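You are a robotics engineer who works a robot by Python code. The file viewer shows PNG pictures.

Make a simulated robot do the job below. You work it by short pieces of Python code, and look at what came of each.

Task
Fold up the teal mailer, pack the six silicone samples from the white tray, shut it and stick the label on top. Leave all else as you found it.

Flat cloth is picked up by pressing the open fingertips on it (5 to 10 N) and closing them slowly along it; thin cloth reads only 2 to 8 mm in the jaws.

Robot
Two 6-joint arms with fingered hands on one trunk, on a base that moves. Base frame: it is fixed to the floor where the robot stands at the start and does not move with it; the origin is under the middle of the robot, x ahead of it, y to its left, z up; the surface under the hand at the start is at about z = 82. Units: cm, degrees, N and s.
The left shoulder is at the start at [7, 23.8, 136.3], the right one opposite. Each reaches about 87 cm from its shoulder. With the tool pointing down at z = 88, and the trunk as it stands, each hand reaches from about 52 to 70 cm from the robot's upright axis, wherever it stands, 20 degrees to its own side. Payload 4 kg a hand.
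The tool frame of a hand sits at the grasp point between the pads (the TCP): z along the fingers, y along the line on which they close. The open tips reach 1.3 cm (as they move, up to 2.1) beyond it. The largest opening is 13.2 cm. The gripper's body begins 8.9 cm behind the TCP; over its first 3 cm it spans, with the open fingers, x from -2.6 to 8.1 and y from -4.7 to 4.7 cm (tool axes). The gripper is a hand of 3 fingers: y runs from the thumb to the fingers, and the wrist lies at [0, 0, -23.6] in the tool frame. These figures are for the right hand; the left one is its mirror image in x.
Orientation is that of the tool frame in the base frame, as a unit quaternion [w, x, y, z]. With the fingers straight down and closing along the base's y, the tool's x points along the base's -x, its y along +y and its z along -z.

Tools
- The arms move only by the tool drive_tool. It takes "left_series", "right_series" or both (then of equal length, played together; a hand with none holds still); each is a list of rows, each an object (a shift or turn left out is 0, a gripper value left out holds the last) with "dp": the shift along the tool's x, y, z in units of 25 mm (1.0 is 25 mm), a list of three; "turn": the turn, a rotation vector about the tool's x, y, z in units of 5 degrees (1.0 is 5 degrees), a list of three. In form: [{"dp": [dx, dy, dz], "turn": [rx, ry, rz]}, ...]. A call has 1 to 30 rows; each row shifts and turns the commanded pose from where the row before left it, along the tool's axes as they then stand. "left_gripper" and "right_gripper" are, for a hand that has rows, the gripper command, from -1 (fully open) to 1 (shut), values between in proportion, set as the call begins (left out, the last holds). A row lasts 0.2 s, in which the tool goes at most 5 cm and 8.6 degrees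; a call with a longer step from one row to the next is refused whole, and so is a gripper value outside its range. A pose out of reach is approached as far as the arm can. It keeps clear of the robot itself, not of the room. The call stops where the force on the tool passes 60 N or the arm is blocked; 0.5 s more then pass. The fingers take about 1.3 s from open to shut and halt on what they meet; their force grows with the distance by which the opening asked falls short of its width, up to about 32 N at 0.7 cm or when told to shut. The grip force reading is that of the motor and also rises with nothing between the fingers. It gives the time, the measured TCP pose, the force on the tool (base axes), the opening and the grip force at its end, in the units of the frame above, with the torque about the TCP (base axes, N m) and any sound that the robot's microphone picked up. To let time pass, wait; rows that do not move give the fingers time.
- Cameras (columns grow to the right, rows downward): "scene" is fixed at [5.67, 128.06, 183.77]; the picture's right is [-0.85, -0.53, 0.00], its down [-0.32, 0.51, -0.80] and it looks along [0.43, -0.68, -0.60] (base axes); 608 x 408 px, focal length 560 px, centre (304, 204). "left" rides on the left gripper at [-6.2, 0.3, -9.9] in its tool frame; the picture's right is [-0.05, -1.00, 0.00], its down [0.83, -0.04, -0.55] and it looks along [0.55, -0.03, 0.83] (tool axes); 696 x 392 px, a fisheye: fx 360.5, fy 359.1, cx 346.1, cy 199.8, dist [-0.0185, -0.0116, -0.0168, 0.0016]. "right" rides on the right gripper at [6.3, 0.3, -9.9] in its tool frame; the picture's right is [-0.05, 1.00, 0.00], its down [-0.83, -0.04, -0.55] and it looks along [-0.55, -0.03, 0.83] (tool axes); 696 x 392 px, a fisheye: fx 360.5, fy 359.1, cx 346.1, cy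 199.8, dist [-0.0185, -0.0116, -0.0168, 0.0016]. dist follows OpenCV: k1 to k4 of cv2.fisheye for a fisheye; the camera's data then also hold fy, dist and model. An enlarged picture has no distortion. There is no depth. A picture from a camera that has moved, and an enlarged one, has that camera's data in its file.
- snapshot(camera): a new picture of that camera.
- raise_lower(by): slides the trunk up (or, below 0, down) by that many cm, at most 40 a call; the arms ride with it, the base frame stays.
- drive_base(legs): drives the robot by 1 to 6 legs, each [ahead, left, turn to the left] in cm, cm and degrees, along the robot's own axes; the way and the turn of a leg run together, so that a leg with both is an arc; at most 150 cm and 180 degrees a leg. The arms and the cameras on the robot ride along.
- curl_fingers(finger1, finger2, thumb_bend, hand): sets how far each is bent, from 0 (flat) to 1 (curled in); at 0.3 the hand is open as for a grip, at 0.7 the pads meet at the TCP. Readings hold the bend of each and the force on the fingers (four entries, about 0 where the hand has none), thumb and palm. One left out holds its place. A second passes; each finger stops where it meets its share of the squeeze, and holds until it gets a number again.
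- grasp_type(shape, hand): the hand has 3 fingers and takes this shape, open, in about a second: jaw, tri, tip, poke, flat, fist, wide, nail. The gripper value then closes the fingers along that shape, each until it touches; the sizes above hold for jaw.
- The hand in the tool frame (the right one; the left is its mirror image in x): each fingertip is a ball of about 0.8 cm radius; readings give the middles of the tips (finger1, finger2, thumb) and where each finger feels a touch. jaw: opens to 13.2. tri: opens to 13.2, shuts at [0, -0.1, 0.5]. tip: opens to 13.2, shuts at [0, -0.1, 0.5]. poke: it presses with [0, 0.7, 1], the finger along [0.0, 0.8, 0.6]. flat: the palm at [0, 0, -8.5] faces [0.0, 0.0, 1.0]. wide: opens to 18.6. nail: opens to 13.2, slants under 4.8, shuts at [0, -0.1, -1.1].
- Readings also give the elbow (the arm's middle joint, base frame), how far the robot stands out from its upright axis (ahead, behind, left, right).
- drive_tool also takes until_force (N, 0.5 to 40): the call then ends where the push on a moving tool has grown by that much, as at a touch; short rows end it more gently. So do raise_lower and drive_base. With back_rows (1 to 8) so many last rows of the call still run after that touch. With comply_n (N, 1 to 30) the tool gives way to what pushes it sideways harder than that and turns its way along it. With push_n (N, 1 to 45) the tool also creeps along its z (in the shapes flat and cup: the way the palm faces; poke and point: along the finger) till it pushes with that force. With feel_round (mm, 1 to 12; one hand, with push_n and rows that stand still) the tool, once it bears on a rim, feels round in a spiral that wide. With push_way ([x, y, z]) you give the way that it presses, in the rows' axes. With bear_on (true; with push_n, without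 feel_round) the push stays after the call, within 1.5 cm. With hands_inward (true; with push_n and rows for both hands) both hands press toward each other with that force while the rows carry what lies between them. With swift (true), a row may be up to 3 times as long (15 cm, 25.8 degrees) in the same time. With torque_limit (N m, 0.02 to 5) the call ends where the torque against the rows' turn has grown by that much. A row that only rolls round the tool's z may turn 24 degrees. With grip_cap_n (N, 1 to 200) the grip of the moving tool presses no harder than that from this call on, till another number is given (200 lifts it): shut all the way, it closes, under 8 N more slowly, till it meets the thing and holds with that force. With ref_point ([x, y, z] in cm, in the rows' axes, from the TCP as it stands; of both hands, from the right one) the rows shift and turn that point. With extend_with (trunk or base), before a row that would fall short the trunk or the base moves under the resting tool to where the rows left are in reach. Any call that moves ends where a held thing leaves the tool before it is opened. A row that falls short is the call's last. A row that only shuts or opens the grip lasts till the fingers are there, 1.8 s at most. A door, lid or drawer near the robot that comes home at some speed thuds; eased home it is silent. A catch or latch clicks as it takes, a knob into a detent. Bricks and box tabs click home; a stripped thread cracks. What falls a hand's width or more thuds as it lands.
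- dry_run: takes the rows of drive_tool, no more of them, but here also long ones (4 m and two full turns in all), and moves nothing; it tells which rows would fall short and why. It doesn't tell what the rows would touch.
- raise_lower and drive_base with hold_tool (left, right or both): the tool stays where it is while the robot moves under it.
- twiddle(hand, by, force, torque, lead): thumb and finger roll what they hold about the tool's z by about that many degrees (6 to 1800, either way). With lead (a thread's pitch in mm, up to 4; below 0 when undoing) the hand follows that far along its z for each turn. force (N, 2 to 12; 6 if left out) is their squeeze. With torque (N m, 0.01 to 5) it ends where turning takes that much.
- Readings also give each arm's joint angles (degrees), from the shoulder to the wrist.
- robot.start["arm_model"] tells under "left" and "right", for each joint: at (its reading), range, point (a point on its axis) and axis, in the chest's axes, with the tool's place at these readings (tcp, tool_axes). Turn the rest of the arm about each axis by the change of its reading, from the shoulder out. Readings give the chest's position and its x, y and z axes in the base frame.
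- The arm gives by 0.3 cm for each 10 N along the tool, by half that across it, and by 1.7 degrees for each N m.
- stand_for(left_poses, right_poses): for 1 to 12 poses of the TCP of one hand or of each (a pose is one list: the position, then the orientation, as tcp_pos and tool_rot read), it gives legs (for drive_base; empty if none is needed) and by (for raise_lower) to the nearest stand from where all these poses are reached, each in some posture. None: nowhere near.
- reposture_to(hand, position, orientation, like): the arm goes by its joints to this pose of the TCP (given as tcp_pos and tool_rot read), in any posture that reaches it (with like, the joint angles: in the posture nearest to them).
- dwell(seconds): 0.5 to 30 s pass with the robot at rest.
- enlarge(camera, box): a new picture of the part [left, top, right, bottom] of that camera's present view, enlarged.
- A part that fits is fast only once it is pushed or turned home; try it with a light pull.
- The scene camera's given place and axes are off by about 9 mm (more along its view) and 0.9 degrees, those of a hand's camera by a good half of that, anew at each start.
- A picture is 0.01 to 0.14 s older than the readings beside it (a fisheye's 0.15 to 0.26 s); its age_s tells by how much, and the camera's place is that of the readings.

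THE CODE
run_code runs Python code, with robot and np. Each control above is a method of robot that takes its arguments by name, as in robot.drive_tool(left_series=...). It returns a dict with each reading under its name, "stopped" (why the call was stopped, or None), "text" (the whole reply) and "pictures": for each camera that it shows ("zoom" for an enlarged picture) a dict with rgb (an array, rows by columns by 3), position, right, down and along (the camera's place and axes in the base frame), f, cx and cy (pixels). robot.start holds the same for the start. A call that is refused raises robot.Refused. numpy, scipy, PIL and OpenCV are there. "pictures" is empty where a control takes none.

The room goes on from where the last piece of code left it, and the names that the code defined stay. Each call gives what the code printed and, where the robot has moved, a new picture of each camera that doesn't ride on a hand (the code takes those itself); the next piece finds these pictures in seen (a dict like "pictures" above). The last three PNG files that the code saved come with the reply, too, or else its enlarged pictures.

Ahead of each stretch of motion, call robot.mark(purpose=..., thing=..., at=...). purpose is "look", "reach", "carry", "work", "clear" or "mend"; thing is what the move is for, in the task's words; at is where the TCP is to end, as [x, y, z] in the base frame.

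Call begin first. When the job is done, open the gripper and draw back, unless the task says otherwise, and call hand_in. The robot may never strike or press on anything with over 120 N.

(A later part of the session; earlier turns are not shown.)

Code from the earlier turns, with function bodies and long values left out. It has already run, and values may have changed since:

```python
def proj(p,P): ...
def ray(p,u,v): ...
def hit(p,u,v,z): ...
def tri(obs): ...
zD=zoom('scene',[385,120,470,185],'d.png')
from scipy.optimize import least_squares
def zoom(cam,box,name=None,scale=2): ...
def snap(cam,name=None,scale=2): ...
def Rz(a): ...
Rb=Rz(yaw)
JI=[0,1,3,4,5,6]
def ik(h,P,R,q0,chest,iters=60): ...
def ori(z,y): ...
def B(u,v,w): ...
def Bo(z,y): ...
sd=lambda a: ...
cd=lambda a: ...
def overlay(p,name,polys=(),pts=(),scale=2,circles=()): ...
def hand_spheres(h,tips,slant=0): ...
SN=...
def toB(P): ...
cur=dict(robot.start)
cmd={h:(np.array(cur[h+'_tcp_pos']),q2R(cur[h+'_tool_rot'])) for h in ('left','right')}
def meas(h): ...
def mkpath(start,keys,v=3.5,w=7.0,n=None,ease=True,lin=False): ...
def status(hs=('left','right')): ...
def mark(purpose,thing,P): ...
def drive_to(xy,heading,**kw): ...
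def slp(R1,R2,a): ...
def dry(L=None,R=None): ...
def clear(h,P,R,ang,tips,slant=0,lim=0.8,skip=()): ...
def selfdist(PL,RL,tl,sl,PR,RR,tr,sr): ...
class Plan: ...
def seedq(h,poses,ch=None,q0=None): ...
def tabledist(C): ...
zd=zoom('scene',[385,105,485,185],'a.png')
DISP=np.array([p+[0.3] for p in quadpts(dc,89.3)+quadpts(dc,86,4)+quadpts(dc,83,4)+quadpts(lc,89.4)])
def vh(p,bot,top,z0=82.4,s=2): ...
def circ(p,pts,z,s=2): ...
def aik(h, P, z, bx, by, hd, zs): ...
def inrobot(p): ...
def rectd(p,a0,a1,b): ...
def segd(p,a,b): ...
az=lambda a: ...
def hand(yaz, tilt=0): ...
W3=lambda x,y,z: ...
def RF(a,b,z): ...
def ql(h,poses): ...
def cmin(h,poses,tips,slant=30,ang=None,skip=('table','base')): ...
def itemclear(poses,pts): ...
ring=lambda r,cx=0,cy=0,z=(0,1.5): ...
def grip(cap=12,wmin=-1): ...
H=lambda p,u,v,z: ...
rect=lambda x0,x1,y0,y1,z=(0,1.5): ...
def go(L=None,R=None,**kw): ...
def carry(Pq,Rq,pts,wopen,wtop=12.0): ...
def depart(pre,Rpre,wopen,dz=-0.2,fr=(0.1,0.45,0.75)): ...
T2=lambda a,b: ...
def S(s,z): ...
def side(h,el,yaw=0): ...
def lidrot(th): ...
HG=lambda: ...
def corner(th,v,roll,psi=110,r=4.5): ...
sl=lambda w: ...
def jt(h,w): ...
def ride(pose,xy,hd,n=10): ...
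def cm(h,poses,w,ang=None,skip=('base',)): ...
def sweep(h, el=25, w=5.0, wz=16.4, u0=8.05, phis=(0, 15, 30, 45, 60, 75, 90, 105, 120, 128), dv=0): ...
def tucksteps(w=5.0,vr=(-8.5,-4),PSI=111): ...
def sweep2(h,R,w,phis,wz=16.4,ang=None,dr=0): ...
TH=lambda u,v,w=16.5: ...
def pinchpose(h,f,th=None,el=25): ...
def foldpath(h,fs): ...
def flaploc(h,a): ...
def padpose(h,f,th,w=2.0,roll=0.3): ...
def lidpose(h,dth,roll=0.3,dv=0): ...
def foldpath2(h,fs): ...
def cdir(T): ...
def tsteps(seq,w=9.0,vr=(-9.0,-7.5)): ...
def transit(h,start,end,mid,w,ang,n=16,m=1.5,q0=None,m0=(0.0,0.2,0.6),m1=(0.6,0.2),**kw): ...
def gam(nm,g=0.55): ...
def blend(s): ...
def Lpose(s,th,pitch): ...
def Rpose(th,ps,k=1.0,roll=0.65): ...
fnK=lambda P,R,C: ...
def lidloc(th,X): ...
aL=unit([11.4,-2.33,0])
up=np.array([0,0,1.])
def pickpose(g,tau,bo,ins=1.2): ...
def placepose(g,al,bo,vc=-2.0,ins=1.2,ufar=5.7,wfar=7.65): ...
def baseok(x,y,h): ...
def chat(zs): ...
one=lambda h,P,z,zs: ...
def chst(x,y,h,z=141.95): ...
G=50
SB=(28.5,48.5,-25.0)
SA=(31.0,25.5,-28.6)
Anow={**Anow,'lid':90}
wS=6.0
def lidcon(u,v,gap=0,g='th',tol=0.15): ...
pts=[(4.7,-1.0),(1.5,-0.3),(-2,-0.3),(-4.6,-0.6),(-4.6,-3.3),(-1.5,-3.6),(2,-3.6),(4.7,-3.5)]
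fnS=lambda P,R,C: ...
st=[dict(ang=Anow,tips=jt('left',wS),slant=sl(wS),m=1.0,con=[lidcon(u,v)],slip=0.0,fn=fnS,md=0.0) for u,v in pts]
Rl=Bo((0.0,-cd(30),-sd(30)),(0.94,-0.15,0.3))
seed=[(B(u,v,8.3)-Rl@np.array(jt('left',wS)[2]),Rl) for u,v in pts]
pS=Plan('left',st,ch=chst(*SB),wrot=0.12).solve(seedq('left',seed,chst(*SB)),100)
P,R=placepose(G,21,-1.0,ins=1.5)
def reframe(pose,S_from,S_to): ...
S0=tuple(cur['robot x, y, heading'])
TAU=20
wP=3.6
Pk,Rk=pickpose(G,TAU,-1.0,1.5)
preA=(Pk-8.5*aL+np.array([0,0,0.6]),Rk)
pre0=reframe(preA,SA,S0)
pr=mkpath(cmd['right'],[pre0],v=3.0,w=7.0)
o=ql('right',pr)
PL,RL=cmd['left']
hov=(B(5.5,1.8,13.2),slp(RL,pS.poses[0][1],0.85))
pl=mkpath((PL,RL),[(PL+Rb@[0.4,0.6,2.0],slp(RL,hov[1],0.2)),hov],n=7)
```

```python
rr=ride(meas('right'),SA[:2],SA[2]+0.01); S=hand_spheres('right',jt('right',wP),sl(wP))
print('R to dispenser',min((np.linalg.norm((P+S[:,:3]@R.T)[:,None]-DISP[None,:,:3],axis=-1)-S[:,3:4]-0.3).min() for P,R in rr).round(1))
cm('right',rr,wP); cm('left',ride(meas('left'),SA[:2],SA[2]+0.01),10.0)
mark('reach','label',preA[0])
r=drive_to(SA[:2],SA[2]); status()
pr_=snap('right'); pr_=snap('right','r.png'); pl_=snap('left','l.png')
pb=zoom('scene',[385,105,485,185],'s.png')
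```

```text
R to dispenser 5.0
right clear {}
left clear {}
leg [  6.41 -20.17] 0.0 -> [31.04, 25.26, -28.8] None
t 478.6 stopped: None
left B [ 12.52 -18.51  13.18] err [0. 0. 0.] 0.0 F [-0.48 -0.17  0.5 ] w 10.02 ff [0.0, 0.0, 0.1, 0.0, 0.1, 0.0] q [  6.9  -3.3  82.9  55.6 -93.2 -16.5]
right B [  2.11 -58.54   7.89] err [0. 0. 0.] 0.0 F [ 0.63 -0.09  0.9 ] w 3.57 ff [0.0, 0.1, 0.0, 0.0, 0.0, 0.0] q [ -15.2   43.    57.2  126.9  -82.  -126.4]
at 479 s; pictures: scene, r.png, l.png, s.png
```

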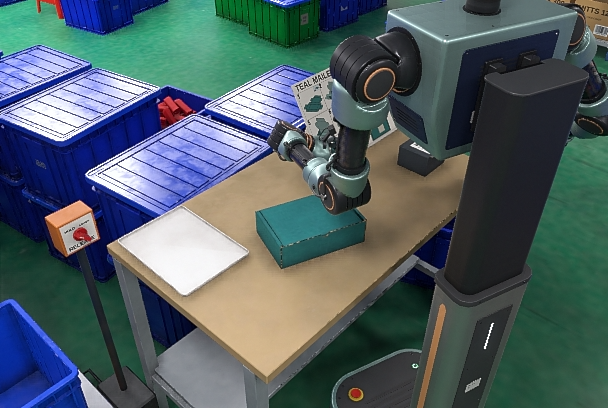

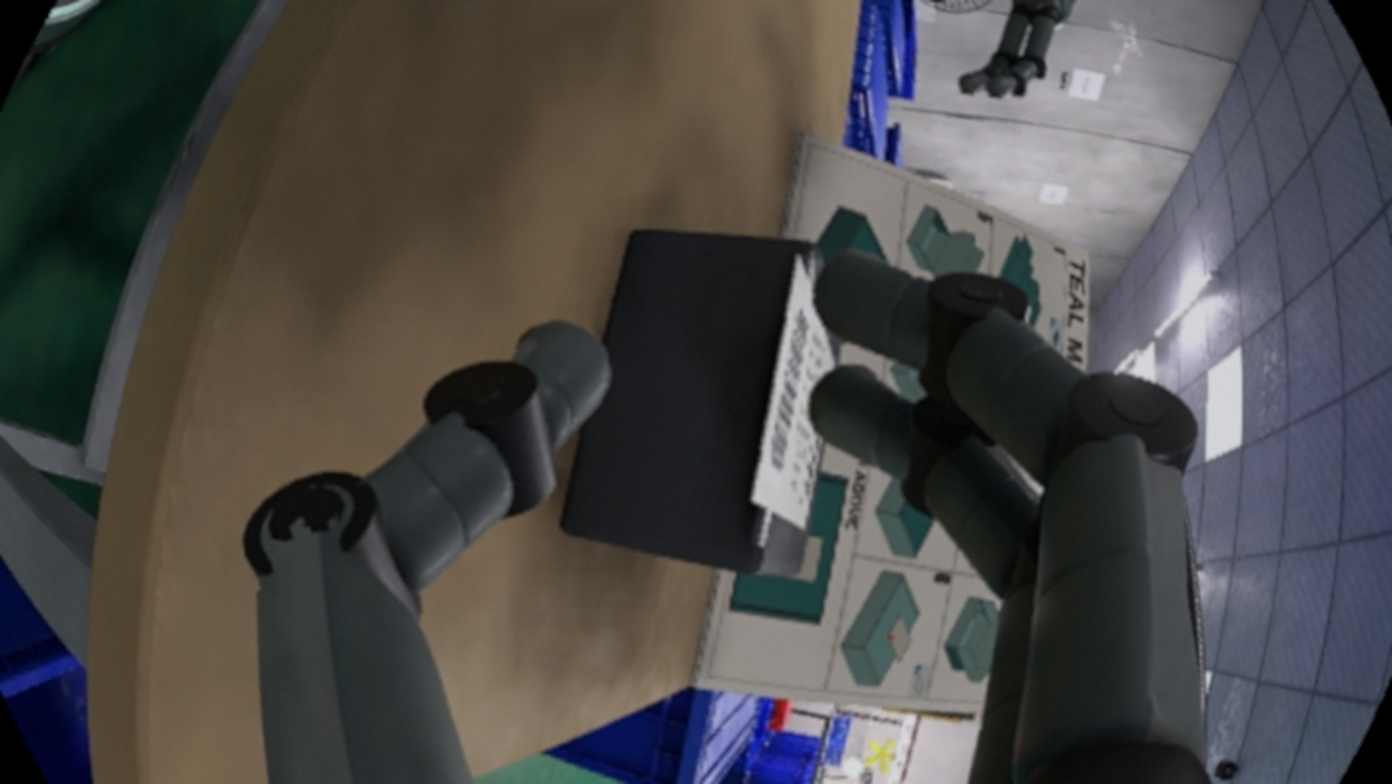

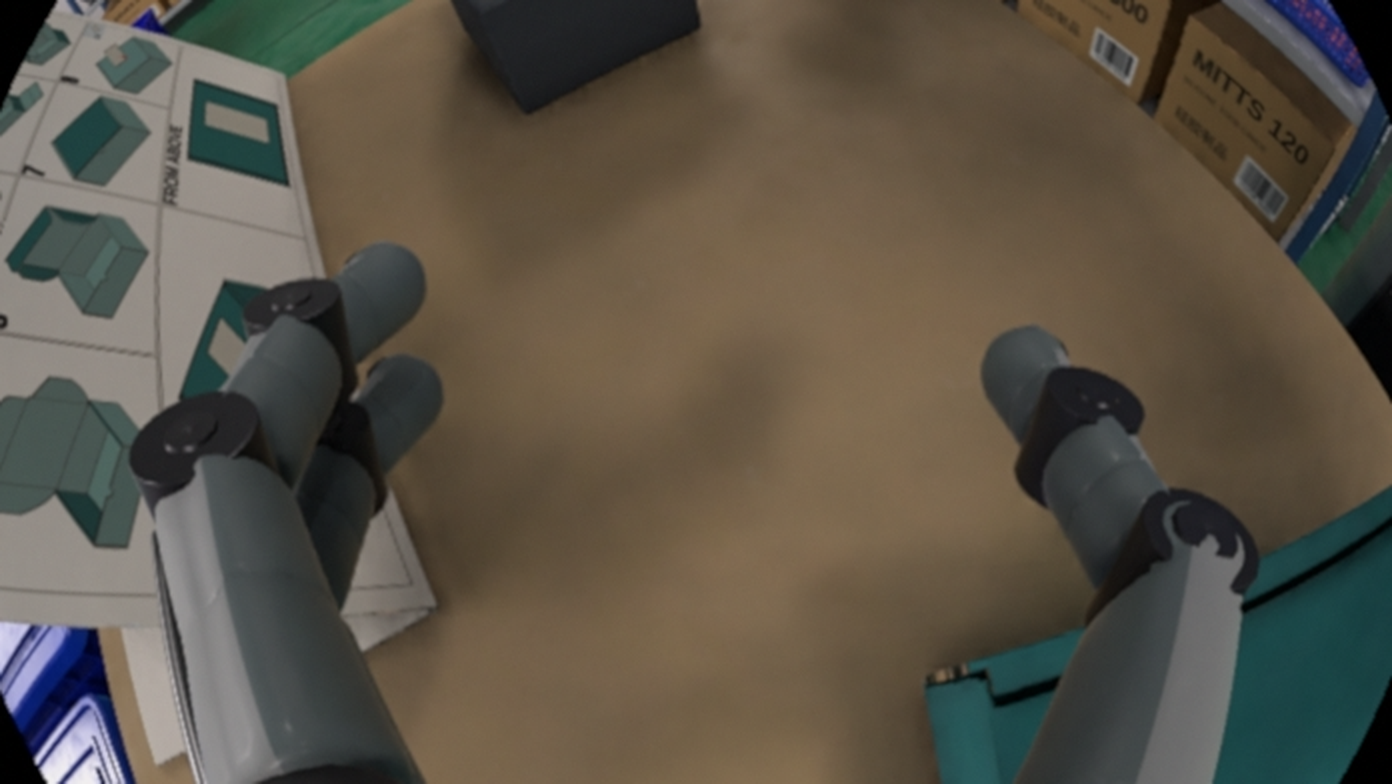

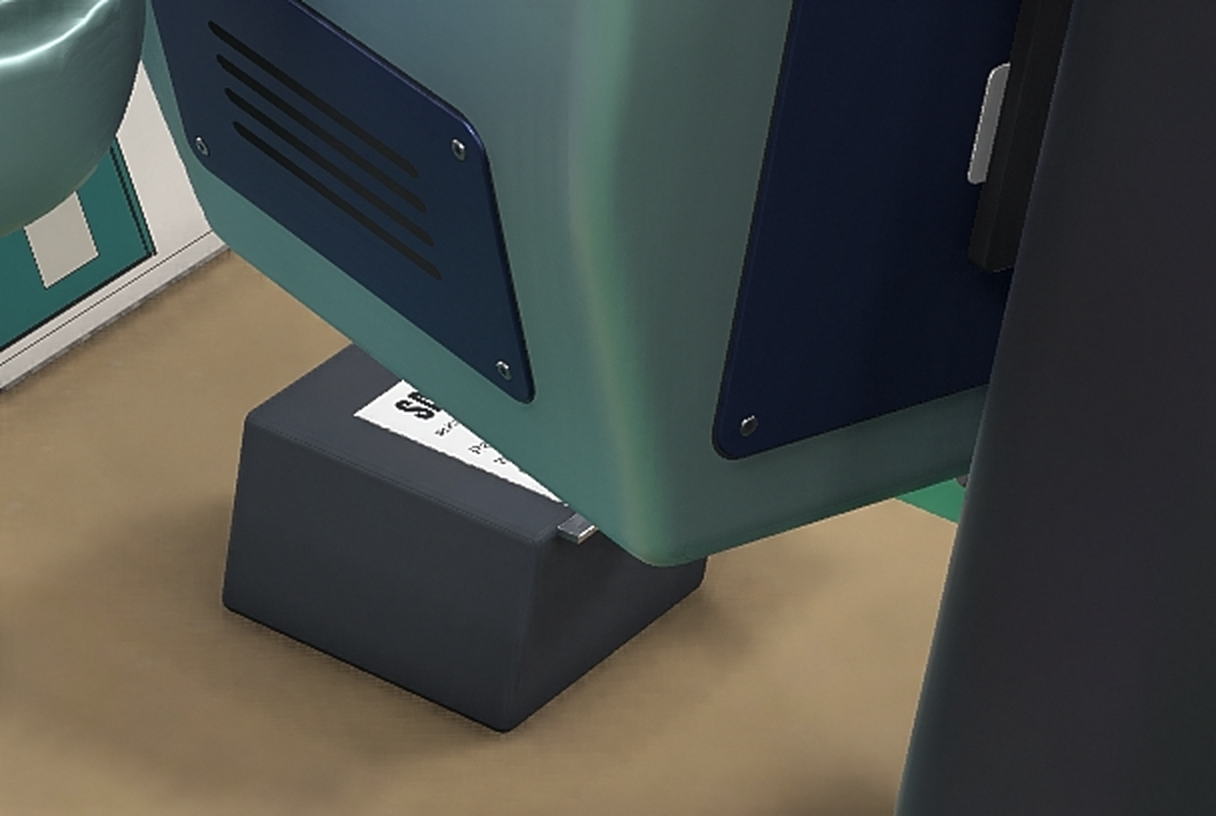

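```python
zR=zoom('right',[310,110,470,290],'a.png',1.6)
zC2=zoom('left',[30,10,160,115],'b.png',1.6); gam('b.png')
zC3=zoom('right',[400,260,480,360],'c.png',1.3); gam('c.png')
```

```text
at 479 s; pictures: a.png, b.png, c.png
```

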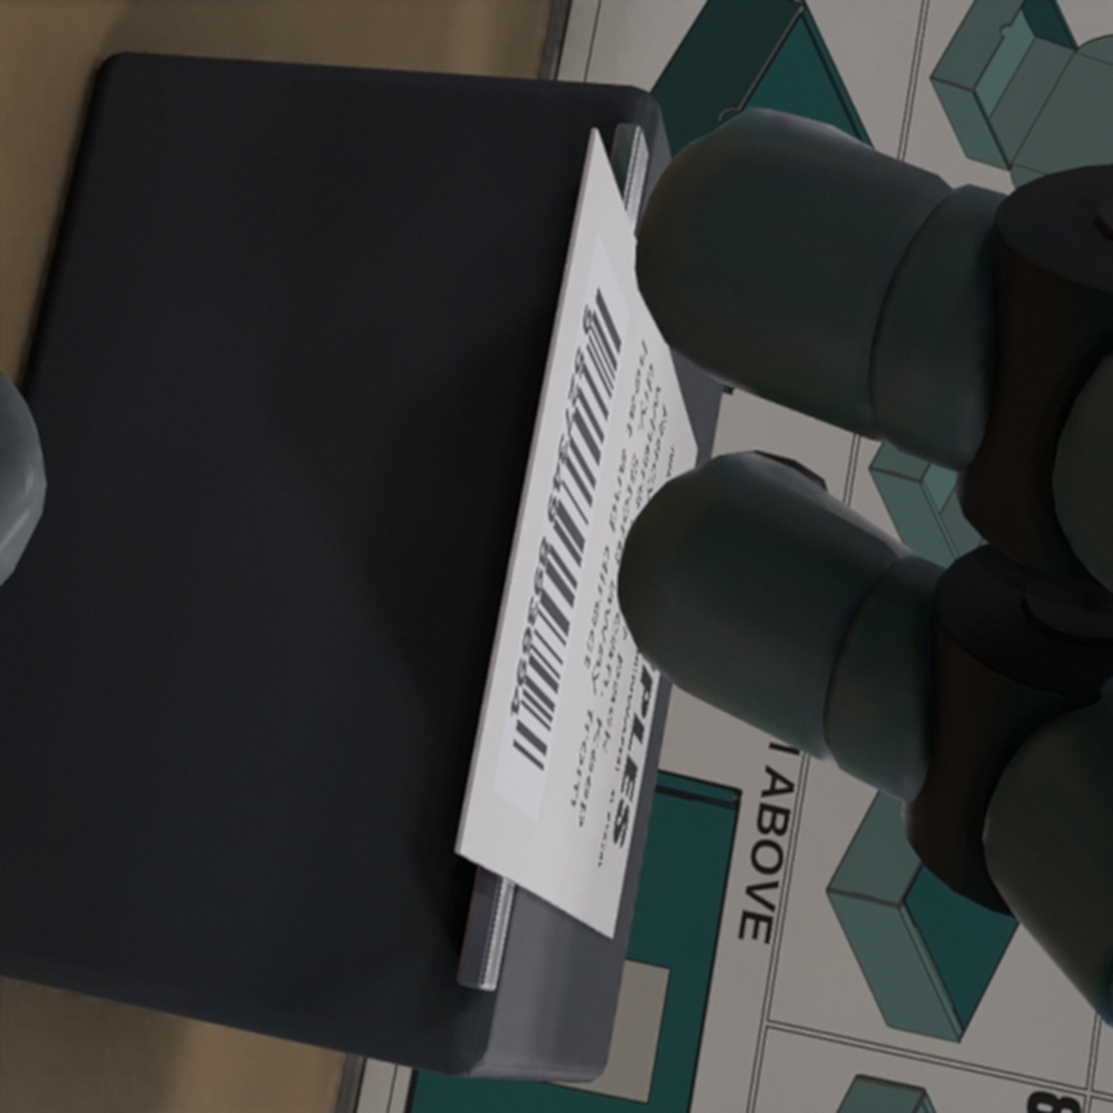

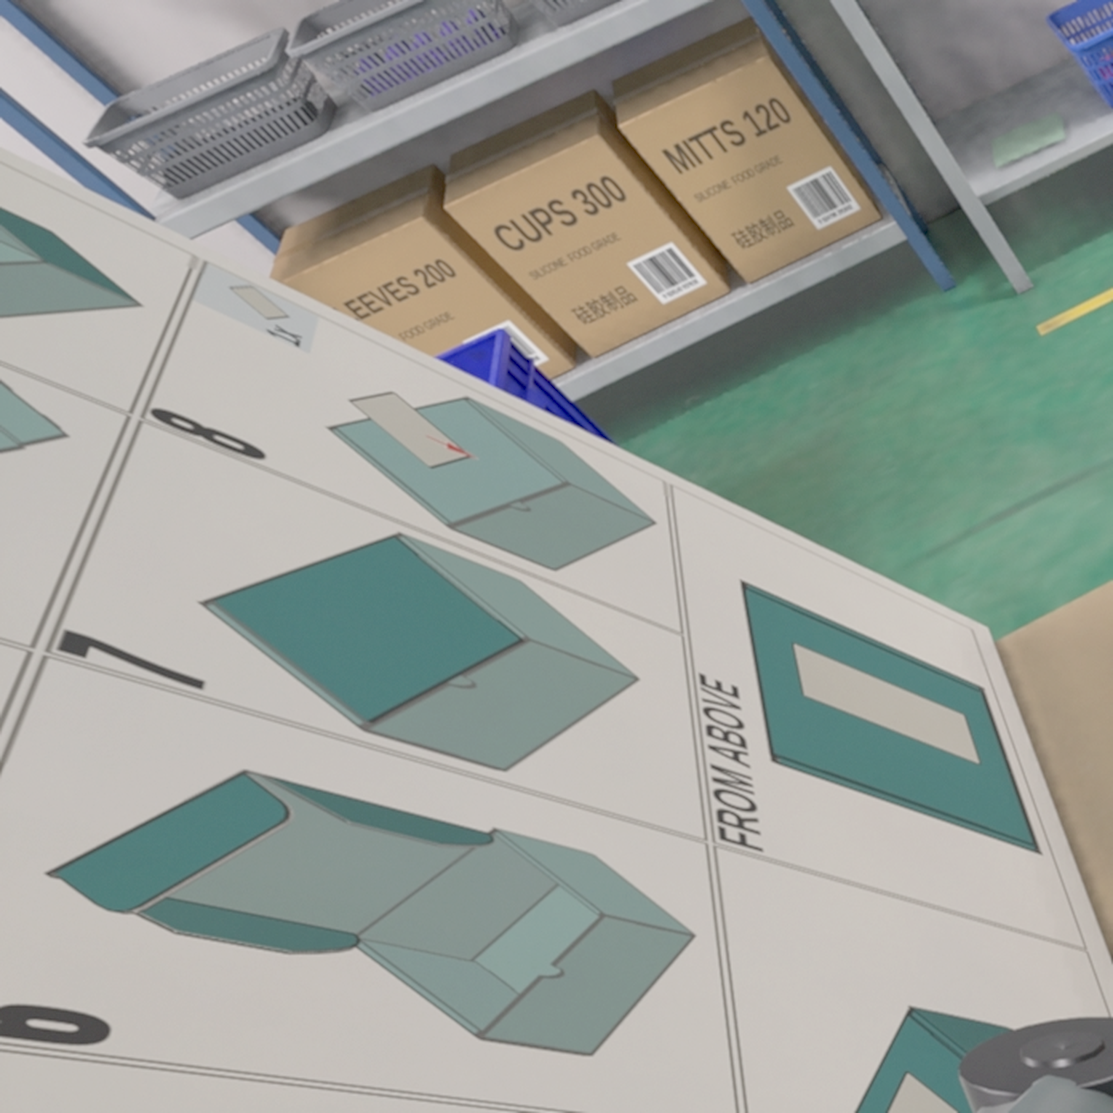

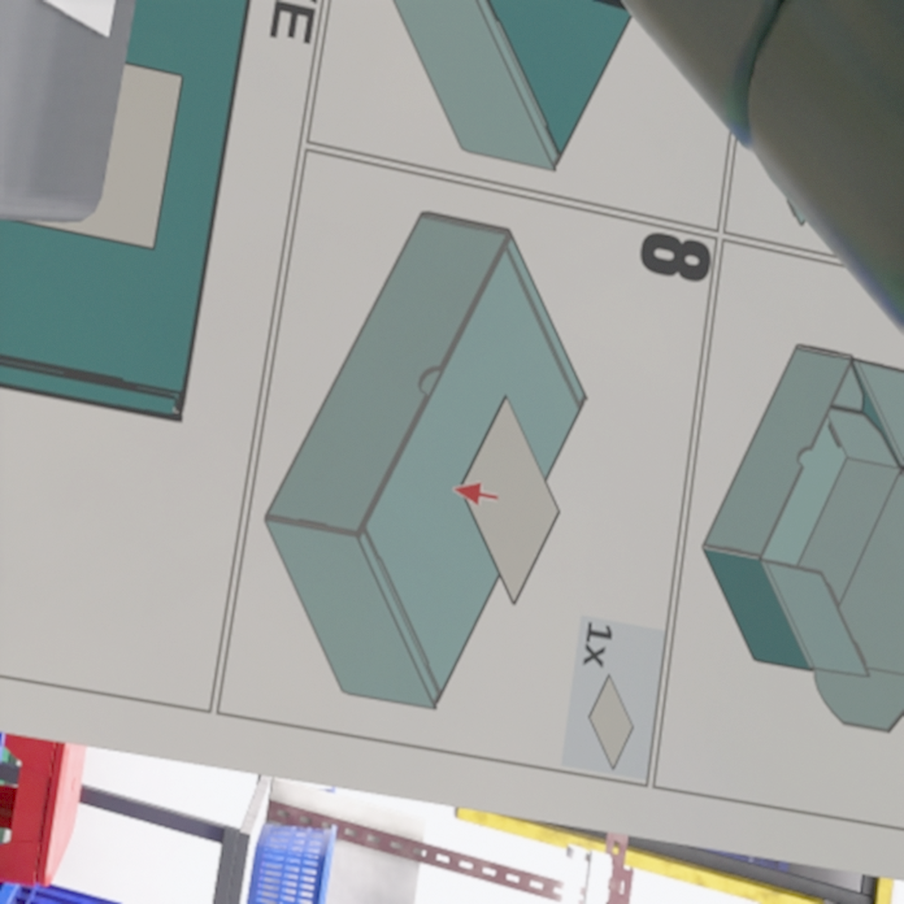

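```python
import cv2
cR={'nl':(596,129),'nr':(460,852),'fr':(612,938),'fl':(697,449)}; cS={'nl':(622,391),'nr':(747,294),'fr':(442,167),'fl':(312,258)}
LC={}
for k in cR:
    X,res=tri([(zR,cR[k][0]/1.6,cR[k][1]/1.6),(zD,cS[k][0]/1.6,cS[k][1]/1.6)]); LC[k]=X; print(k,X.round(2),np.round(res,2))
print('bar',tri([(zR,634/1.6,125/1.6),(zD,533/1.6,376/1.6)]),tri([(zR,482/1.6,988/1.6),(zD,699/1.6,254/1.6)]))
print([round(float(np.linalg.norm(LC[a]-LC[b])),2) for a,b in (('nl','nr'),('fl','fr'),('nl','fl'),('nr','fr'))])
Hc=cv2.getPerspectiveTransform(np.float32([(741,581),(984,688),(1041,853),(772,761)]),np.float32([(8.25,-12.6),(-8.25,-12.6),(-8.25,12.6),(8.25,12.6)]))
print(cv2.perspectiveTransform(np.float32([[(794,644),(965,714),(980,764),(803,695)]]),Hc).round(2))
# right camera alone, with the label as a level rectangle
def fr_(x):
    c=x[:3]; a=az(x[3]); b=az(x[3]+90); L,W=x[4:6]; r=[]
    pts={'nl':c+W/2*b,'nr':c-W/2*b,'fl':c+L*a+W/2*b,'fr':c+L*a-W/2*b}
    for k in cR:
        r+=list(np.cross(pts[k]-zR['position'],ray(zR,cR[k][0]/1.6,cR[k][1]/1.6))*3); r+=list(np.cross(pts[k]-zD['position'],ray(zD,cS[k][0]/1.6,cS[k][1]/1.6)))
    return r
s=least_squares(fr_,[48.15,-24.2,89.55,-11.4,11.4,7.6]); print(s.x.round(2),np.abs(s.fun).max().round(2))
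```

```text
nl [ 48.66 -19.88  89.82] [0.08 0.08]
nr [ 47.28 -26.92  89.98] [0.22 0.22]
fr [ 58.46 -28.74  90.09] [0.37 0.37]
fl [ 59.83 -21.54  89.97] [0.25 0.25]
bar (array([ 51.28, -19.12,  89.78]), [np.float64(0.16620532175028113), np.float64(0.1662053217502925)]) (array([ 49.45, -28.4 ,  89.98]), [np.float64(0.25062484409507363), np.float64(0.25062484409508934)])
[7.18, 7.33, 11.3, 11.33]
[[[ 5.62 -5.75]
  [-5.77 -5.98]
  [-5.67  1.82]
  [ 5.71  1.77]]]
[ 48.02 -23.35  89.8   -8.67  11.21   7.16] 0.67
at 479 s; pictures: none, as the robot has not moved
```

```python
def labpts(x,L=11.43,W=7.62):
    c=x[:3]; a=az(x[3]); b=az(x[3]+90); return {'nl':c+W/2*b,'nr':c-W/2*b,'fl':c+L*a+W/2*b,'fr':c+L*a-W/2*b}
def pnp(p,c,sc,x0):
    f=lambda x: np.concatenate([proj(p,labpts(x)[k])*sc-c[k] for k in c]); s=least_squares(f,x0); print(s.x.round(2),'px res',s.fun.round(1)); return s.x
xR=pnp(zR,cR,1.6,[48.15,-24.2,89.55,-11.4]); xS=pnp(zD,cS,1.6,[48.15,-24.2,89.55,-11.4])
print('dispenser feet R',hit(pr_,632/2,232/2,82.12).round(2),hit(pr_,562/2,530/2,82.12).round(2),'scene',hit(pb,506/2,733/2,82.12).round(2),hit(pb,222/2,607/2,82.12).round(2),hit(pb,702/2,585/2,82.12).round(2),'L',hit(pl_,700/2,27/2,82.12).round(2),hit(pl_,527/2,113/2,82.12).round(2))
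for nm,(u,v) in (('barL',(634,125)),('barR',(485,988))):
    X=hit(zR,u/1.6,v/1.6,xR[2]-0.1); print(nm,X.round(2),((X-xR[:3])@az(xR[3])).round(2))
print(zR['position'],meas('right')[0])
```

```text
[ 49.48 -23.2   89.48  -9.01] px res [ 2.1 -0.9  3.1  1.3 -3.3 -0.3 -4.6 -0.6]
[ 47.84 -22.98  90.41 -10.3 ] px res [-1.1 -2.6  2.1 -0.6  0.2  2.9 -1.2  0.6]
dispenser feet R [ 53.72 -18.    82.12] [ 51.96 -29.52  82.12] scene [ 53.92 -17.78  82.12] [ 64.43 -19.31  82.12] [ 52.05 -29.24  82.12] L [ 53.8  -18.07  82.12] [ 64.23 -19.79  82.12]
barL [ 52.68 -18.65  89.38] 2.45
barR [ 51.59 -28.59  89.38] 2.93
[ 28.99 -25.28  93.63] [ 40.72 -24.26  90.01]
at 479 s; pictures: none, as the robot has not moved
```

```python
print('old',hit(zD,459/1.6,571/1.6,82.12).round(2),hit(zD,657/1.6,428/1.6,82.12).round(2),'card foot/table edge',hit(zD,216/1.6,82/1.6,82.12).round(2),hit(zD,970/1.6,391/1.6,82.12).round(2))
print('zd',hit(zd,405/1.6,585/1.6,82.12).round(2),hit(zd,206/1.6,186/1.6,82.12).round(2))
print('now',hit(pb,506/2,733/2,82.12).round(2),hit(pb,231/2,249/2,82.12).round(2),hit(pb,957/2,521/2,82.12).round(2))
print(zD['position'],zd['position'],pb['position'])
for nm,p,u,v,sc in (('zD',zD,312,258,1.6),('now',pb,353,414,2)):
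    print(nm,'label far-left',hit(p,u/sc,v/sc,89.5).round(2))
X,res=tri([(zR,697/1.6,449/1.6),(pb,353/2,414/2)]); print(X.round(2),res)
X,res=tri([(zR,634/1.6,125/1.6),(pb,580/2,539/2)]); print('barL',X.round(2),res)
```

```text
old [ 52.69 -19.15  82.12] [ 50.41 -30.6   82.12] card foot/table edge [ 72.57 -44.21  82.12] [ 42.35 -38.4   82.12]
zd [ 53.95 -17.88  82.12] [ 74.   -42.07  82.12]
now [ 53.92 -17.78  82.12] [ 74.27 -40.47  82.12] [ 46.52 -37.63  82.12]
[  5.67 128.06 183.77] [  6.19 127.08 183.29] [  6.19 127.08 183.29]
zD label far-left [ 60.28 -22.77  89.5 ]
now label far-left [ 61.59 -20.97  89.5 ]
[ 61.66 -21.16  89.46] [np.float64(0.06589441813833236), np.float64(0.06589441813830328)]
barL [ 52.91 -18.56  89.3 ] [np.float64(0.04506343626740776), np.float64(0.04506343626740074)]
at 479 s; pictures: none, as the robot has not moved
```

```python
X,res=tri([(zR,596/1.6,129/1.6),(zd,535/1.6,441/1.6)]); print('nl',X.round(2),np.round(res,2),labpts(xR)['nl'].round(2))
N0=np.array([49.6,-23.25,89.46]); aL=az(-9.0); bL=az(81.0)
def boxpts(a0,a1,b0,b1,z0,z1,d=0.25):
    g=np.stack(np.meshgrid(np.arange(a0,a1+1e-6,d),np.arange(b0,b1+1e-6,d),np.arange(z0,z1+1e-6,d) if z1>z0 else [z0],indexing='ij'),-1).reshape(-1,3)
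    return N0+g[:,:1]*aL+g[:,1:2]*bL+g[:,2:]*up
LABP=boxpts(0,5,-3.8,3.8,0,0,0.2); BAR=boxpts(2.6,3.6,-5,5,-0.35,-0.1); FACE=boxpts(3.35,3.35,-5.8,5.8,-7.3,-0.2)
def dclear(P,R,w):
    S=hand_spheres('right',jt('right',w),sl(w)); C=P+S[:,:3]@R.T; o={}
    for k,X in (('label',LABP),('bar',BAR),('face',FACE)):
        d=np.linalg.norm(C[:,None]-X[None],axis=-1).min(1)-S[:,3]; o[k]=(SN[d.argmin()],round(float(d.min()),2))
    d=tabledist(C)-S[:,3]; o['table']=(SN[d.argmin()],round(float(d.min()),2)); return o
for tau in (20,14):
    Pk,Rk=pickpose(G,tau,-1.0,1.55)
    print(tau,ql('right',[(Pk,Rk)]).round(0))
    for w in (3.6,1.5,0): print(w,dclear(Pk,Rk,w),[((Pk+Rk@np.array(t)-N0)@np.stack([aL,bL,up],1)).round(2) for t in jt('right',w)])
```

```text
nl [ 50.36 -19.34  89.36] [0.05 0.05] [ 50.07 -19.44  89.48]
right q range [   3.   34.   49.  111.  -84. -120.] [   3.   34.   49.  111.  -84. -120.] max jump [18.  9.  8. 16.  2.  6.] err 0.0 q1 margin 41.4
20 [[   3.   34.   49.  111.  -84. -120.    0.   41.]]
3.6 {'label': ('f2tip', 1.63), 'bar': ('f2tip', 1.73), 'face': ('thtip', 1.62), 'table': ('thPIP', 3.11)} [array([1.23, 0.49, 2.43]), array([ 3.07, -1.05,  2.43]), array([ 0.93, -1.74, -2.5 ])]
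1.5 {'label': ('f1tip', 0.64), 'bar': ('f2tip', 0.74), 'face': ('f2tip', 1.01), 'table': ('thPIP', 3.69)} [array([1.  , 0.21, 1.44]), array([ 2.84, -1.33,  1.44]), array([ 1.16, -1.46, -1.51])]
0 {'label': ('f1tip', -0.06), 'bar': ('f2tip', 0.04), 'face': ('f2tip', 0.44), 'table': ('thPIP', 4.25)} [array([0.84, 0.02, 0.73]), array([ 2.68, -1.53,  0.73]), array([ 1.33, -1.27, -0.81])]
right q range [   9.   32.   36.  112.  -91. -127.] [   9.   32.   36.  112.  -91. -127.] max jump [24. 11. 21. 15.  9.  1.] err 0.0 q1 margin 39.9
14 [[   9.   32.   36.  112.  -91. -127.    0.   40.]]
3.6 {'label': ('f2tip', 1.71), 'bar': ('f2tip', 1.81), 'face': ('thtip', 1.45), 'table': ('thPIP', 2.42)} [array([1.07, 0.29, 2.51]), array([ 2.9 , -1.25,  2.51]), array([ 1.1 , -1.53, -2.59])]
1.5 {'label': ('f2tip', 0.69), 'bar': ('f2tip', 0.8), 'face': ('f2tip', 1.1), 'table': ('thPIP', 3.04)} [array([0.9 , 0.1 , 1.49]), array([ 2.74, -1.45,  1.49]), array([ 1.27, -1.34, -1.57])]
0 {'label': ('f2tip', -0.04), 'bar': ('f2tip', 0.07), 'face': ('f2tip', 0.49), 'table': ('thPIP', 3.63)} [array([ 0.79, -0.04,  0.76]), array([ 2.62, -1.59,  0.76]), array([ 1.38, -1.2 , -0.84])]
at 479 s; pictures: none, as the robot has not moved
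```

```python
N0=np.array([49.72,-23.15,89.43]); TAU=16
LABP=boxpts(0,5,-3.8,3.8,0,0,0.2); BAR=boxpts(2.5,3.5,-5,5,-0.35,-0.1); FACE=boxpts(3.2,3.2,-5.8,5.8,-7.3,-0.2)
Pk,Rk=pickpose(G,TAU,-1.0,1.55); Pk=Pk+[0,0,0.08]
pr=mkpath(cmd['right'],[(Pk-3*aL+[0,0,0.1],Rk),(Pk,Rk)],v=2.0,w=5); print(len(pr))
for P,R in pr[-4:]: print(dclear(P,R,wP))
assert dry(R=pr)
mark('reach','label',Pk)
r=go(R=pr); print(meas('right')[0]-Pk)
pr_=snap('right'); pr_=snap('right')
lp=labpts(np.r_[N0,-9.0]); overlay(pr_,'r.png',[([lp[k] for k in ('nl','nr','fr','fl','nl')],(255,255,0,220))],pts=[(N0+1.4*aL-1.2*bL,'p')])
```

```text
7
{'label': ('f2tip', 2.04), 'bar': ('f2tip', 3.62), 'face': ('f2tip', 4.3), 'table': ('thPIP', 2.88)}
{'label': ('thtip', 1.82), 'bar': ('f2tip', 2.37), 'face': ('f2tip', 2.93), 'table': ('thPIP', 2.76)}
{'label': ('thtip', 1.66), 'bar': ('f2tip', 1.9), 'face': ('thtip', 2.01), 'table': ('thPIP', 2.72)}
{'label': ('thtip', 1.68), 'bar': ('thtip', 1.78), 'face': ('thtip', 1.36), 'table': ('thPIP', 2.7)}
t 480.3 stopped: None
right B [ 10.95 -53.59   7.61] err [-0.04  0.23  0.1 ] 0.15 F [0.74 0.32 0.9 ] w 3.57 ff [0.0, 0.1, 0.0, 0.0, 0.1, 0.1] q [   5.7   33.2   42.2  112.5  -88.5 -124.6]
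   | right joints allow a turn about the tool's z of: [290.0, -40.0]
[0.08 0.21 0.1 ]
at 480 s; pictures: scene, r.png
```

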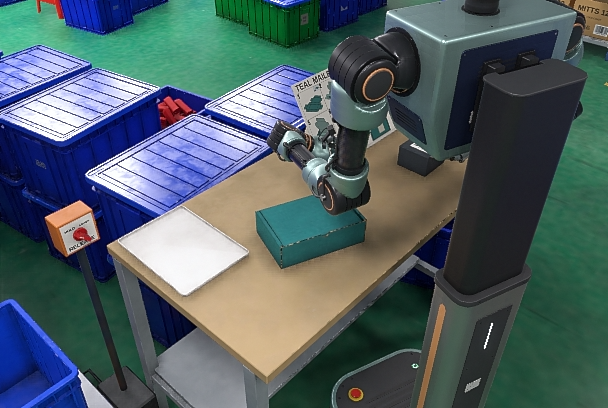

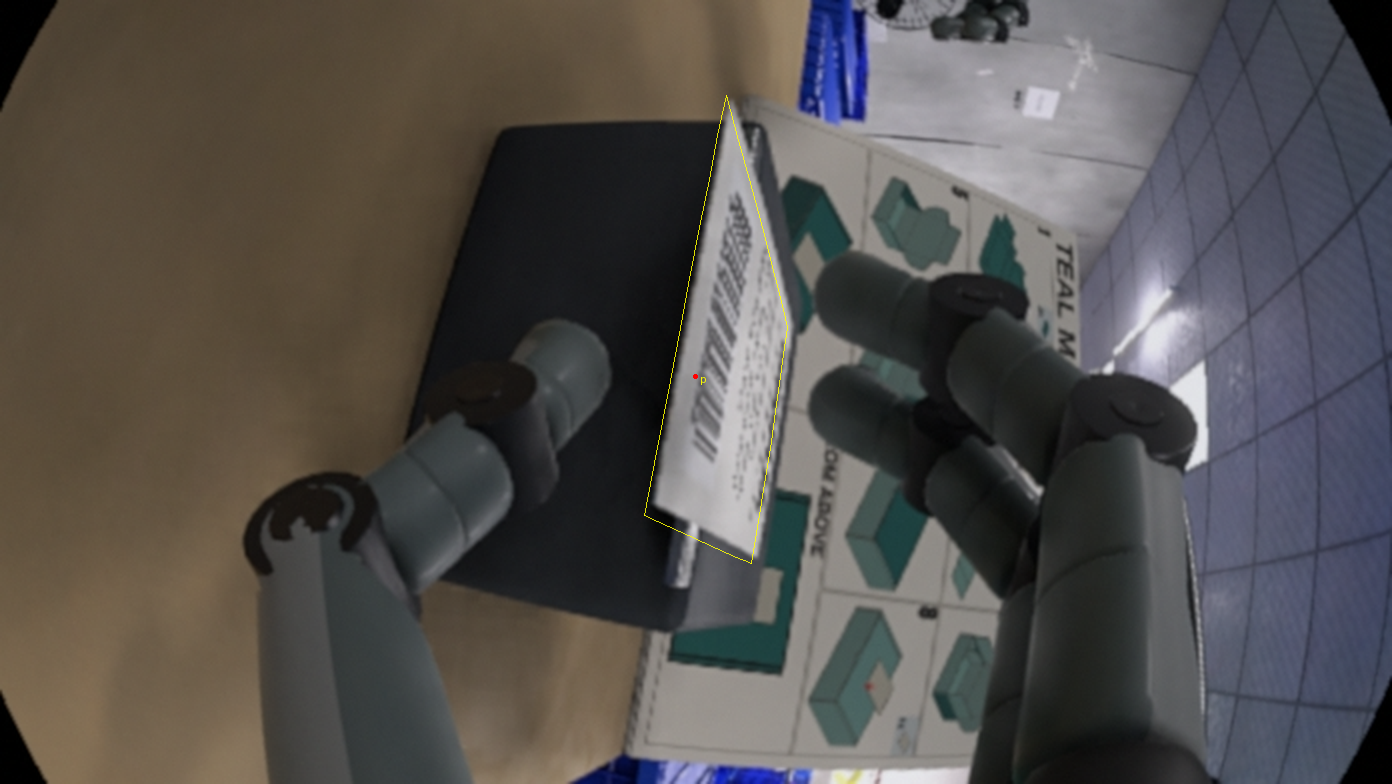

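```python
mark('reach','label',cmd['right'][0])
r=go(R=[cmd['right']]*2,rg=1,grip_cap_n=9)
if cur['right_finger forces'][4]<4: r=go(R=[cmd['right']],rg=1)
print(cur['right_fingertips'],cur['right_torque'],cur['right_grasp_force'])
pr_=snap('right'); pr_=snap('right','r.png'); pb=zoom('scene',[385,105,485,185],'s.png')
```

```text
t 482.4 stopped: None
right B [ 10.93 -53.61   7.61] err [-0.06  0.2   0.1 ] 0.22 F [0.59 0.58 0.1 ] w 0.0 ff [3.1, 4.0, 0.0, 0.1, 2.0, 0.0] q [   5.7   33.3   42.3  112.6  -88.4 -124.6]
   | left_mean force: [-0.07, -0.01, 0.1] | right_mean force: [0.0, -0.15, -0.02] | right_touch: [[1.21, 0.42, 0.57], [-1.09, 0.15, 0.71], [-0.24, -0.04, 0.32]] | right joints allow a turn about the tool's z of: [290.0, -40.0]
t 483.0 stopped: None
right B [ 10.93 -53.6    7.62] err [-0.05  0.22  0.11] 0.15 F [-0.3   0.52  1.4 ] w 0.0 ff [3.8, 4.6, 0.0, 0.1, 7.2, 0.0] q [   5.7   33.2   42.2  112.6  -88.4 -124.6]
   | left_mean force: [0.01, 0.02, -0.36] | right_mean force: [0.39, 0.17, 0.6] | right_touch: [[1.22, 0.45, 0.55], [-1.08, 0.07, 0.72], [-0.07, 0.08, 0.37]] | right joints allow a turn about the tool's z of: [290.0, -40.0]
[[1.2, 0.88, 0.58], [-1.21, 0.73, 0.47], [-0.01, -0.5, 0.39]] [0.02, -0.04, 0.01] 8.7
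at 483 s; pictures: scene, r.png, s.png
```

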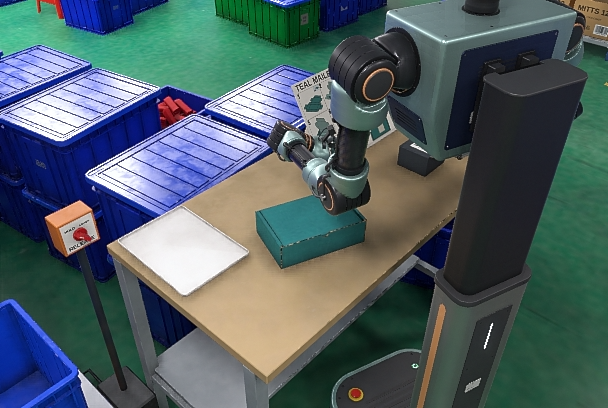

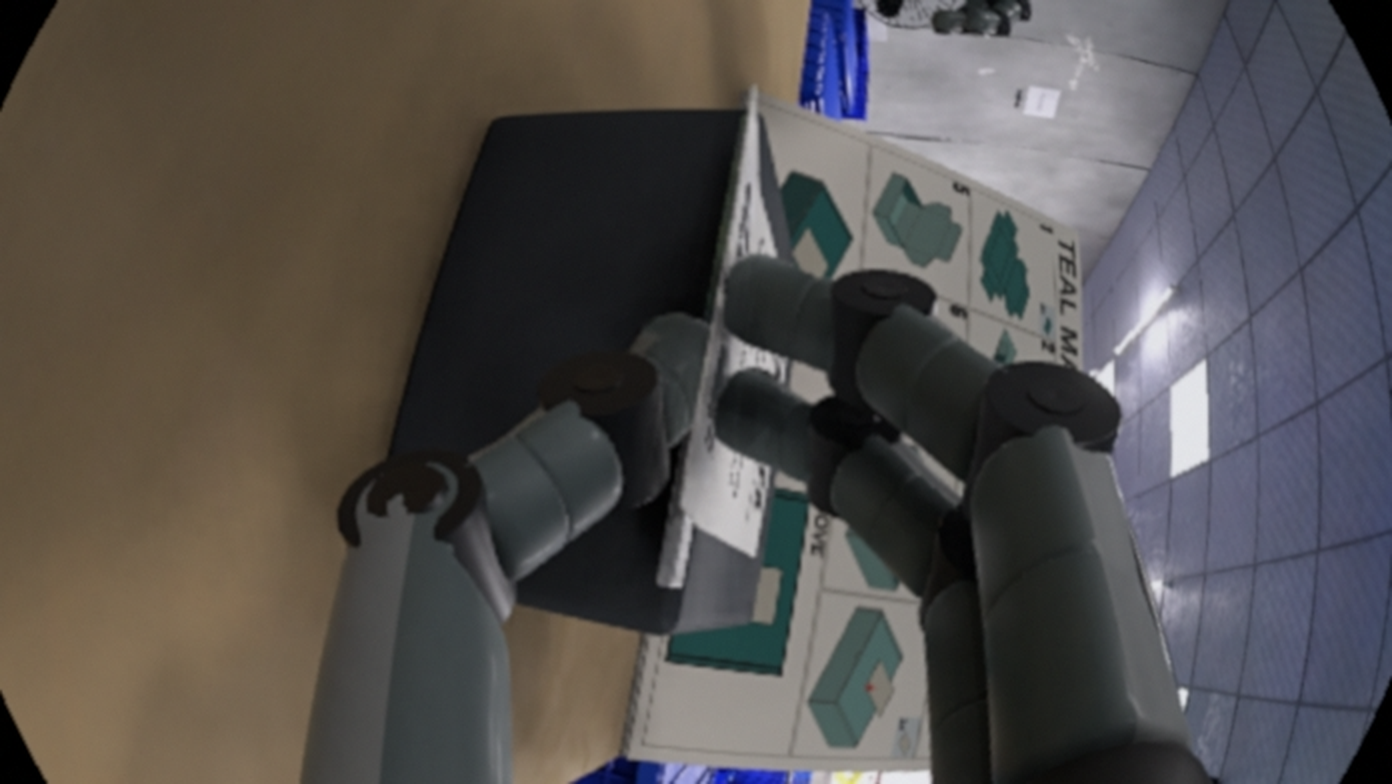

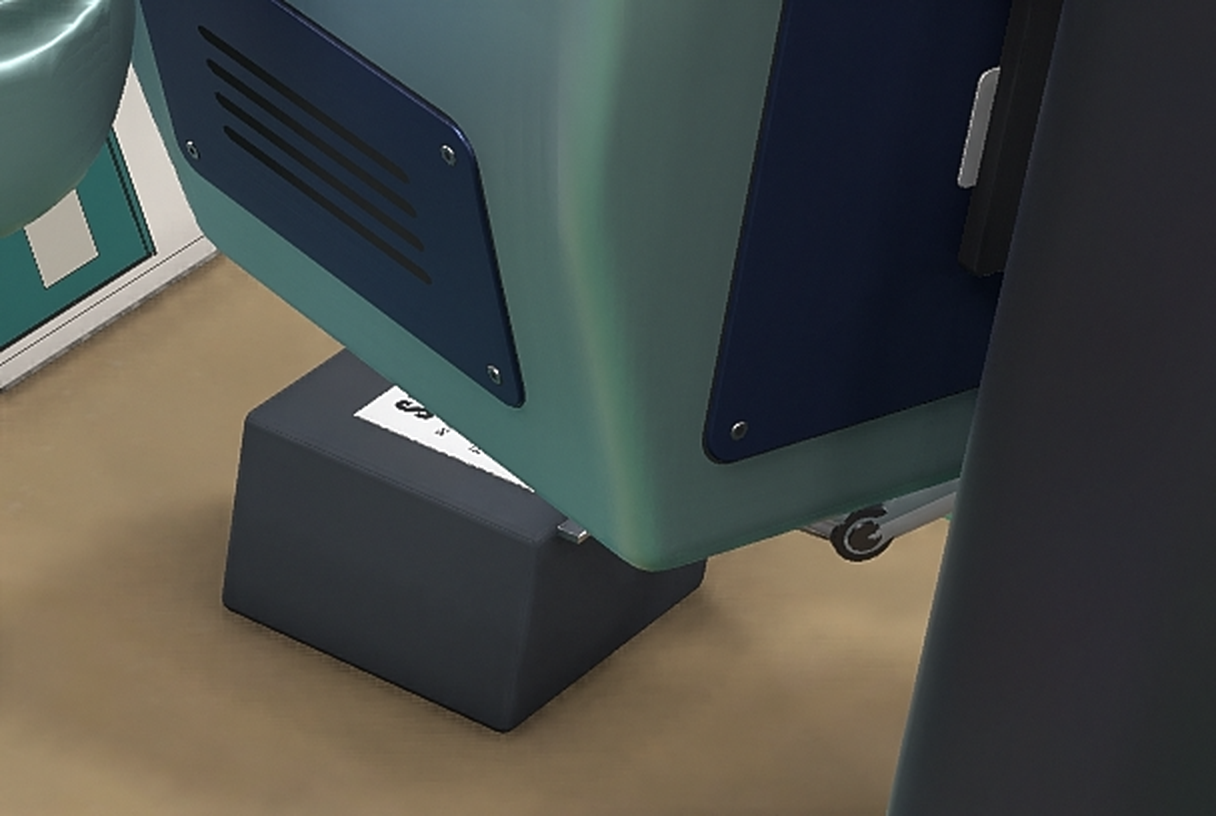

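```python
z1=zoom('right',[300,30,450,170],'a.png',1.5); gam('a.png')
z2=zoom('right',[300,170,430,300],'b.png',1.5); gam('b.png')
```

```text
at 483 s; pictures: a.png, b.png
```

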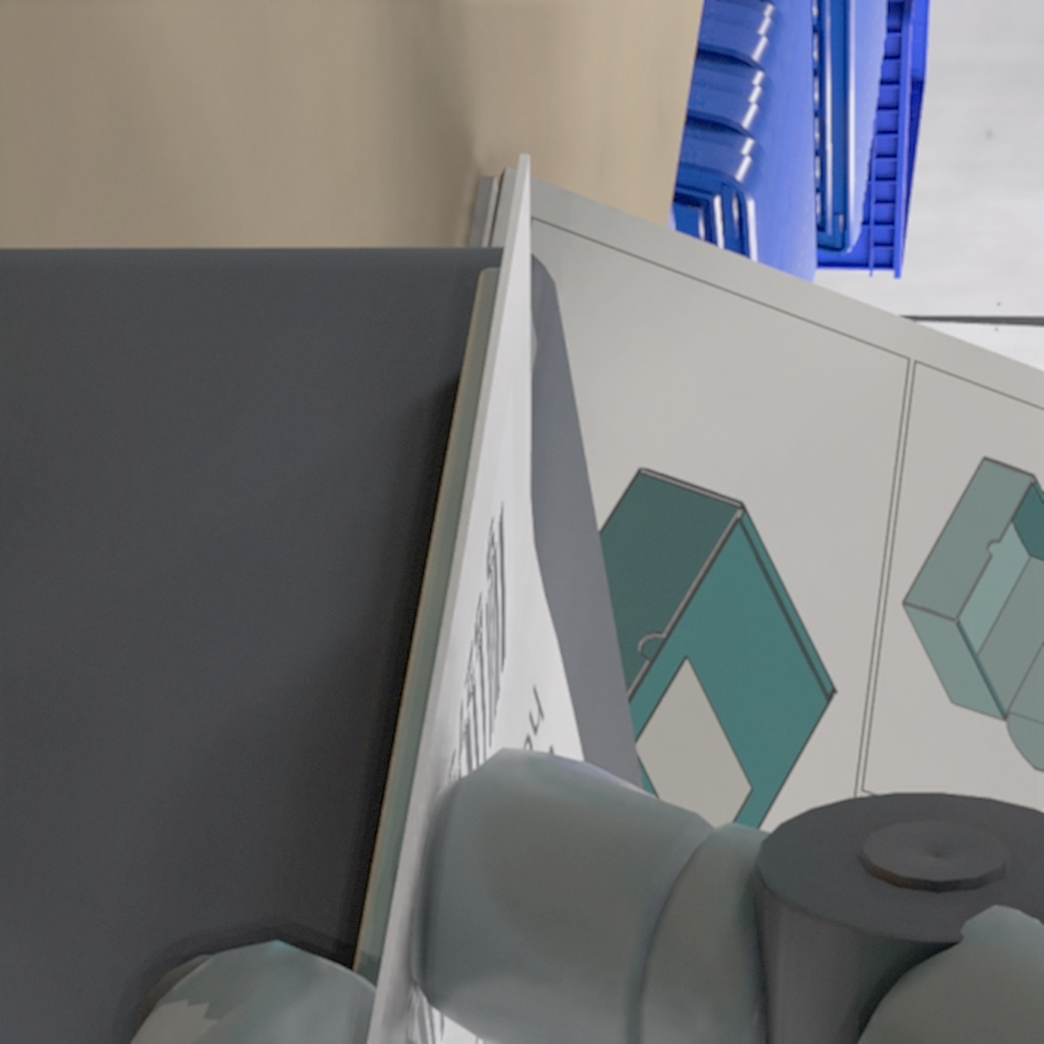

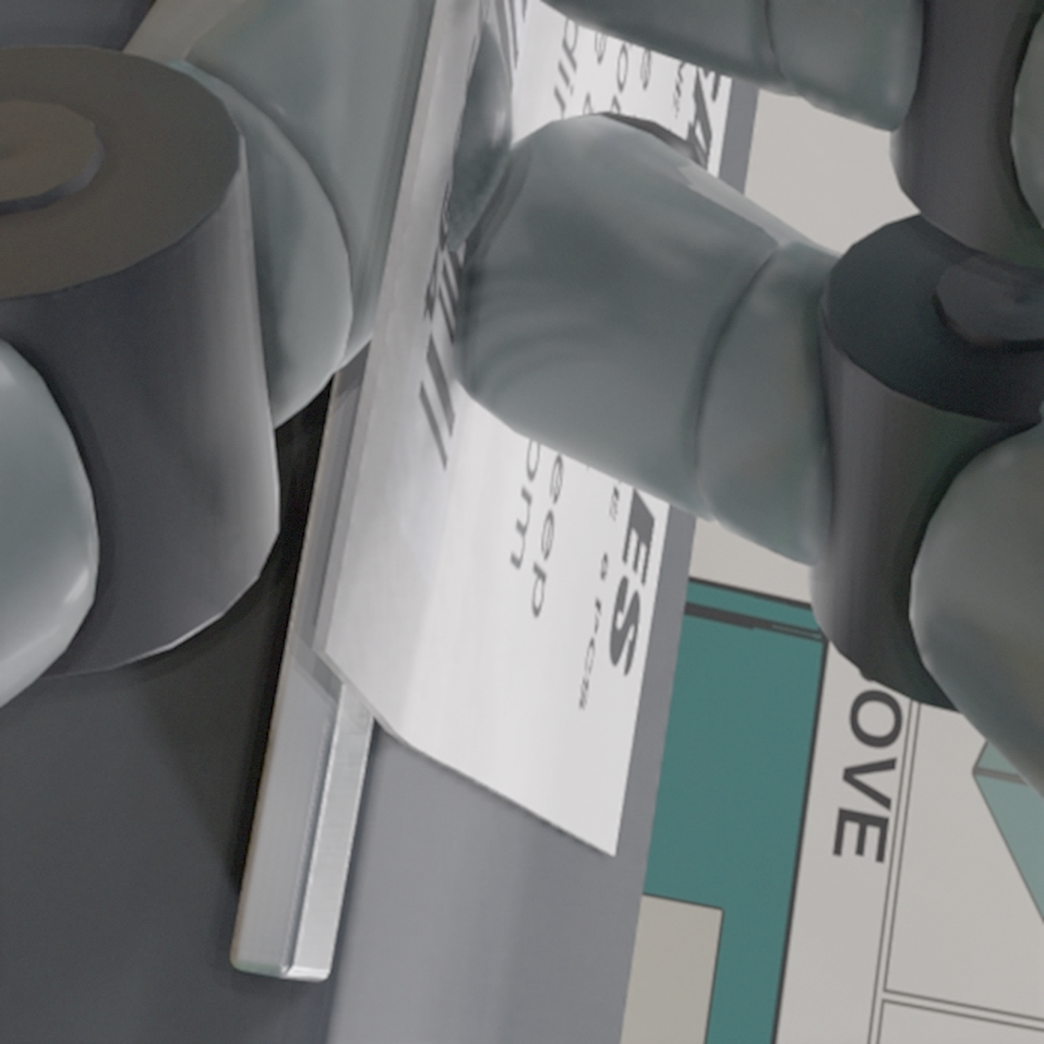

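```python
def labR(al,a0,b0,g=G):
    a=a0*cd(al)-up*sd(al); n=a0*sd(al)+up*cd(al); return ori(a*cd(g)+b0*sd(g),n)
P0,R0=cmd['right']; cp=np.array([0,0.15,0.45]); C0=P0+R0@cp; Rp=labR(28,aL,bL)
hs=[0.3,0.75,1.25,1.75,2.25,2.75,3.25,3.75,4.25,4.75,5.25,5.75,6.25,6.7]
pr=[]
for h in hs:
    R=slp(R0,Rp,min(1,h/2.2)); pr.append((C0+up*h+aL*0.31*min(h,5.8)-R@cp,R))
ql('right',pr); print([dclear(P,R,0)['bar'] for P,R in pr[:6]],[dclear(P,R,0)['face'] for P,R in pr[:8]]); assert dry(R=pr)
mark('work','label',pr[-1][0])
r=go(R=pr,until_force=7); print(cur['right_fingertips'])
pr_=snap('right'); pr_=snap('right','r.png'); pb=zoom('scene',[385,105,485,185],'s.png'); pl_=snap('left','l.png')
```

```text
right q range [   1.   33.   41.  110.  -89. -121.] [  7.  39.  61. 115. -86. -89.] max jump [1. 1. 2. 1. 0. 6.] err 0.01 q1 margin 40.5
[('thtip', 0.29), ('thtip', 0.22), ('thtip', 0.32), ('thtip', 0.62), ('thtip', 1.03), ('thd', 1.39)] [('f2tip', 0.64), ('thtip', 0.94), ('thtip', 1.02), ('thtip', 1.25), ('thtip', 1.57), ('thtip', 1.9), ('thd', 2.28), ('thd', 2.63)]
t 484.4 stopped: stopped in row 4 (right hand): the force on the tool changed by as much as was asked; the commanded pose now lies on the row's line, as far along as the tool got
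right B [ 11.09 -53.73   8.46] err [-1.55 -0.58 -5.78] 10.19 F [ 0.21 -2.54 -1.9 ] w 0.0 ff [2.0, 5.1, 0.0, 0.0, 9.2, 0.0] q [   5.3   34.1   45.3  111.3  -88.6 -110.5]
   | right_touch: [[1.17, -0.14, 0.35], [-1.03, -0.13, 0.5], [-0.19, -0.44, 0.73]] | right joints allow a turn about the tool's z of: [280.0, -60.0] | stopped in row 4 (right hand): the force on the tool changed by as much as was asked; the commanded pose now lies on the row's line, as far along as the tool got
[[1.32, 0.59, 0.3], [-1.21, 0.46, 0.36], [-0.08, -0.83, 0.53]]
at 484 s; pictures: scene, r.png, s.png, l.png
```

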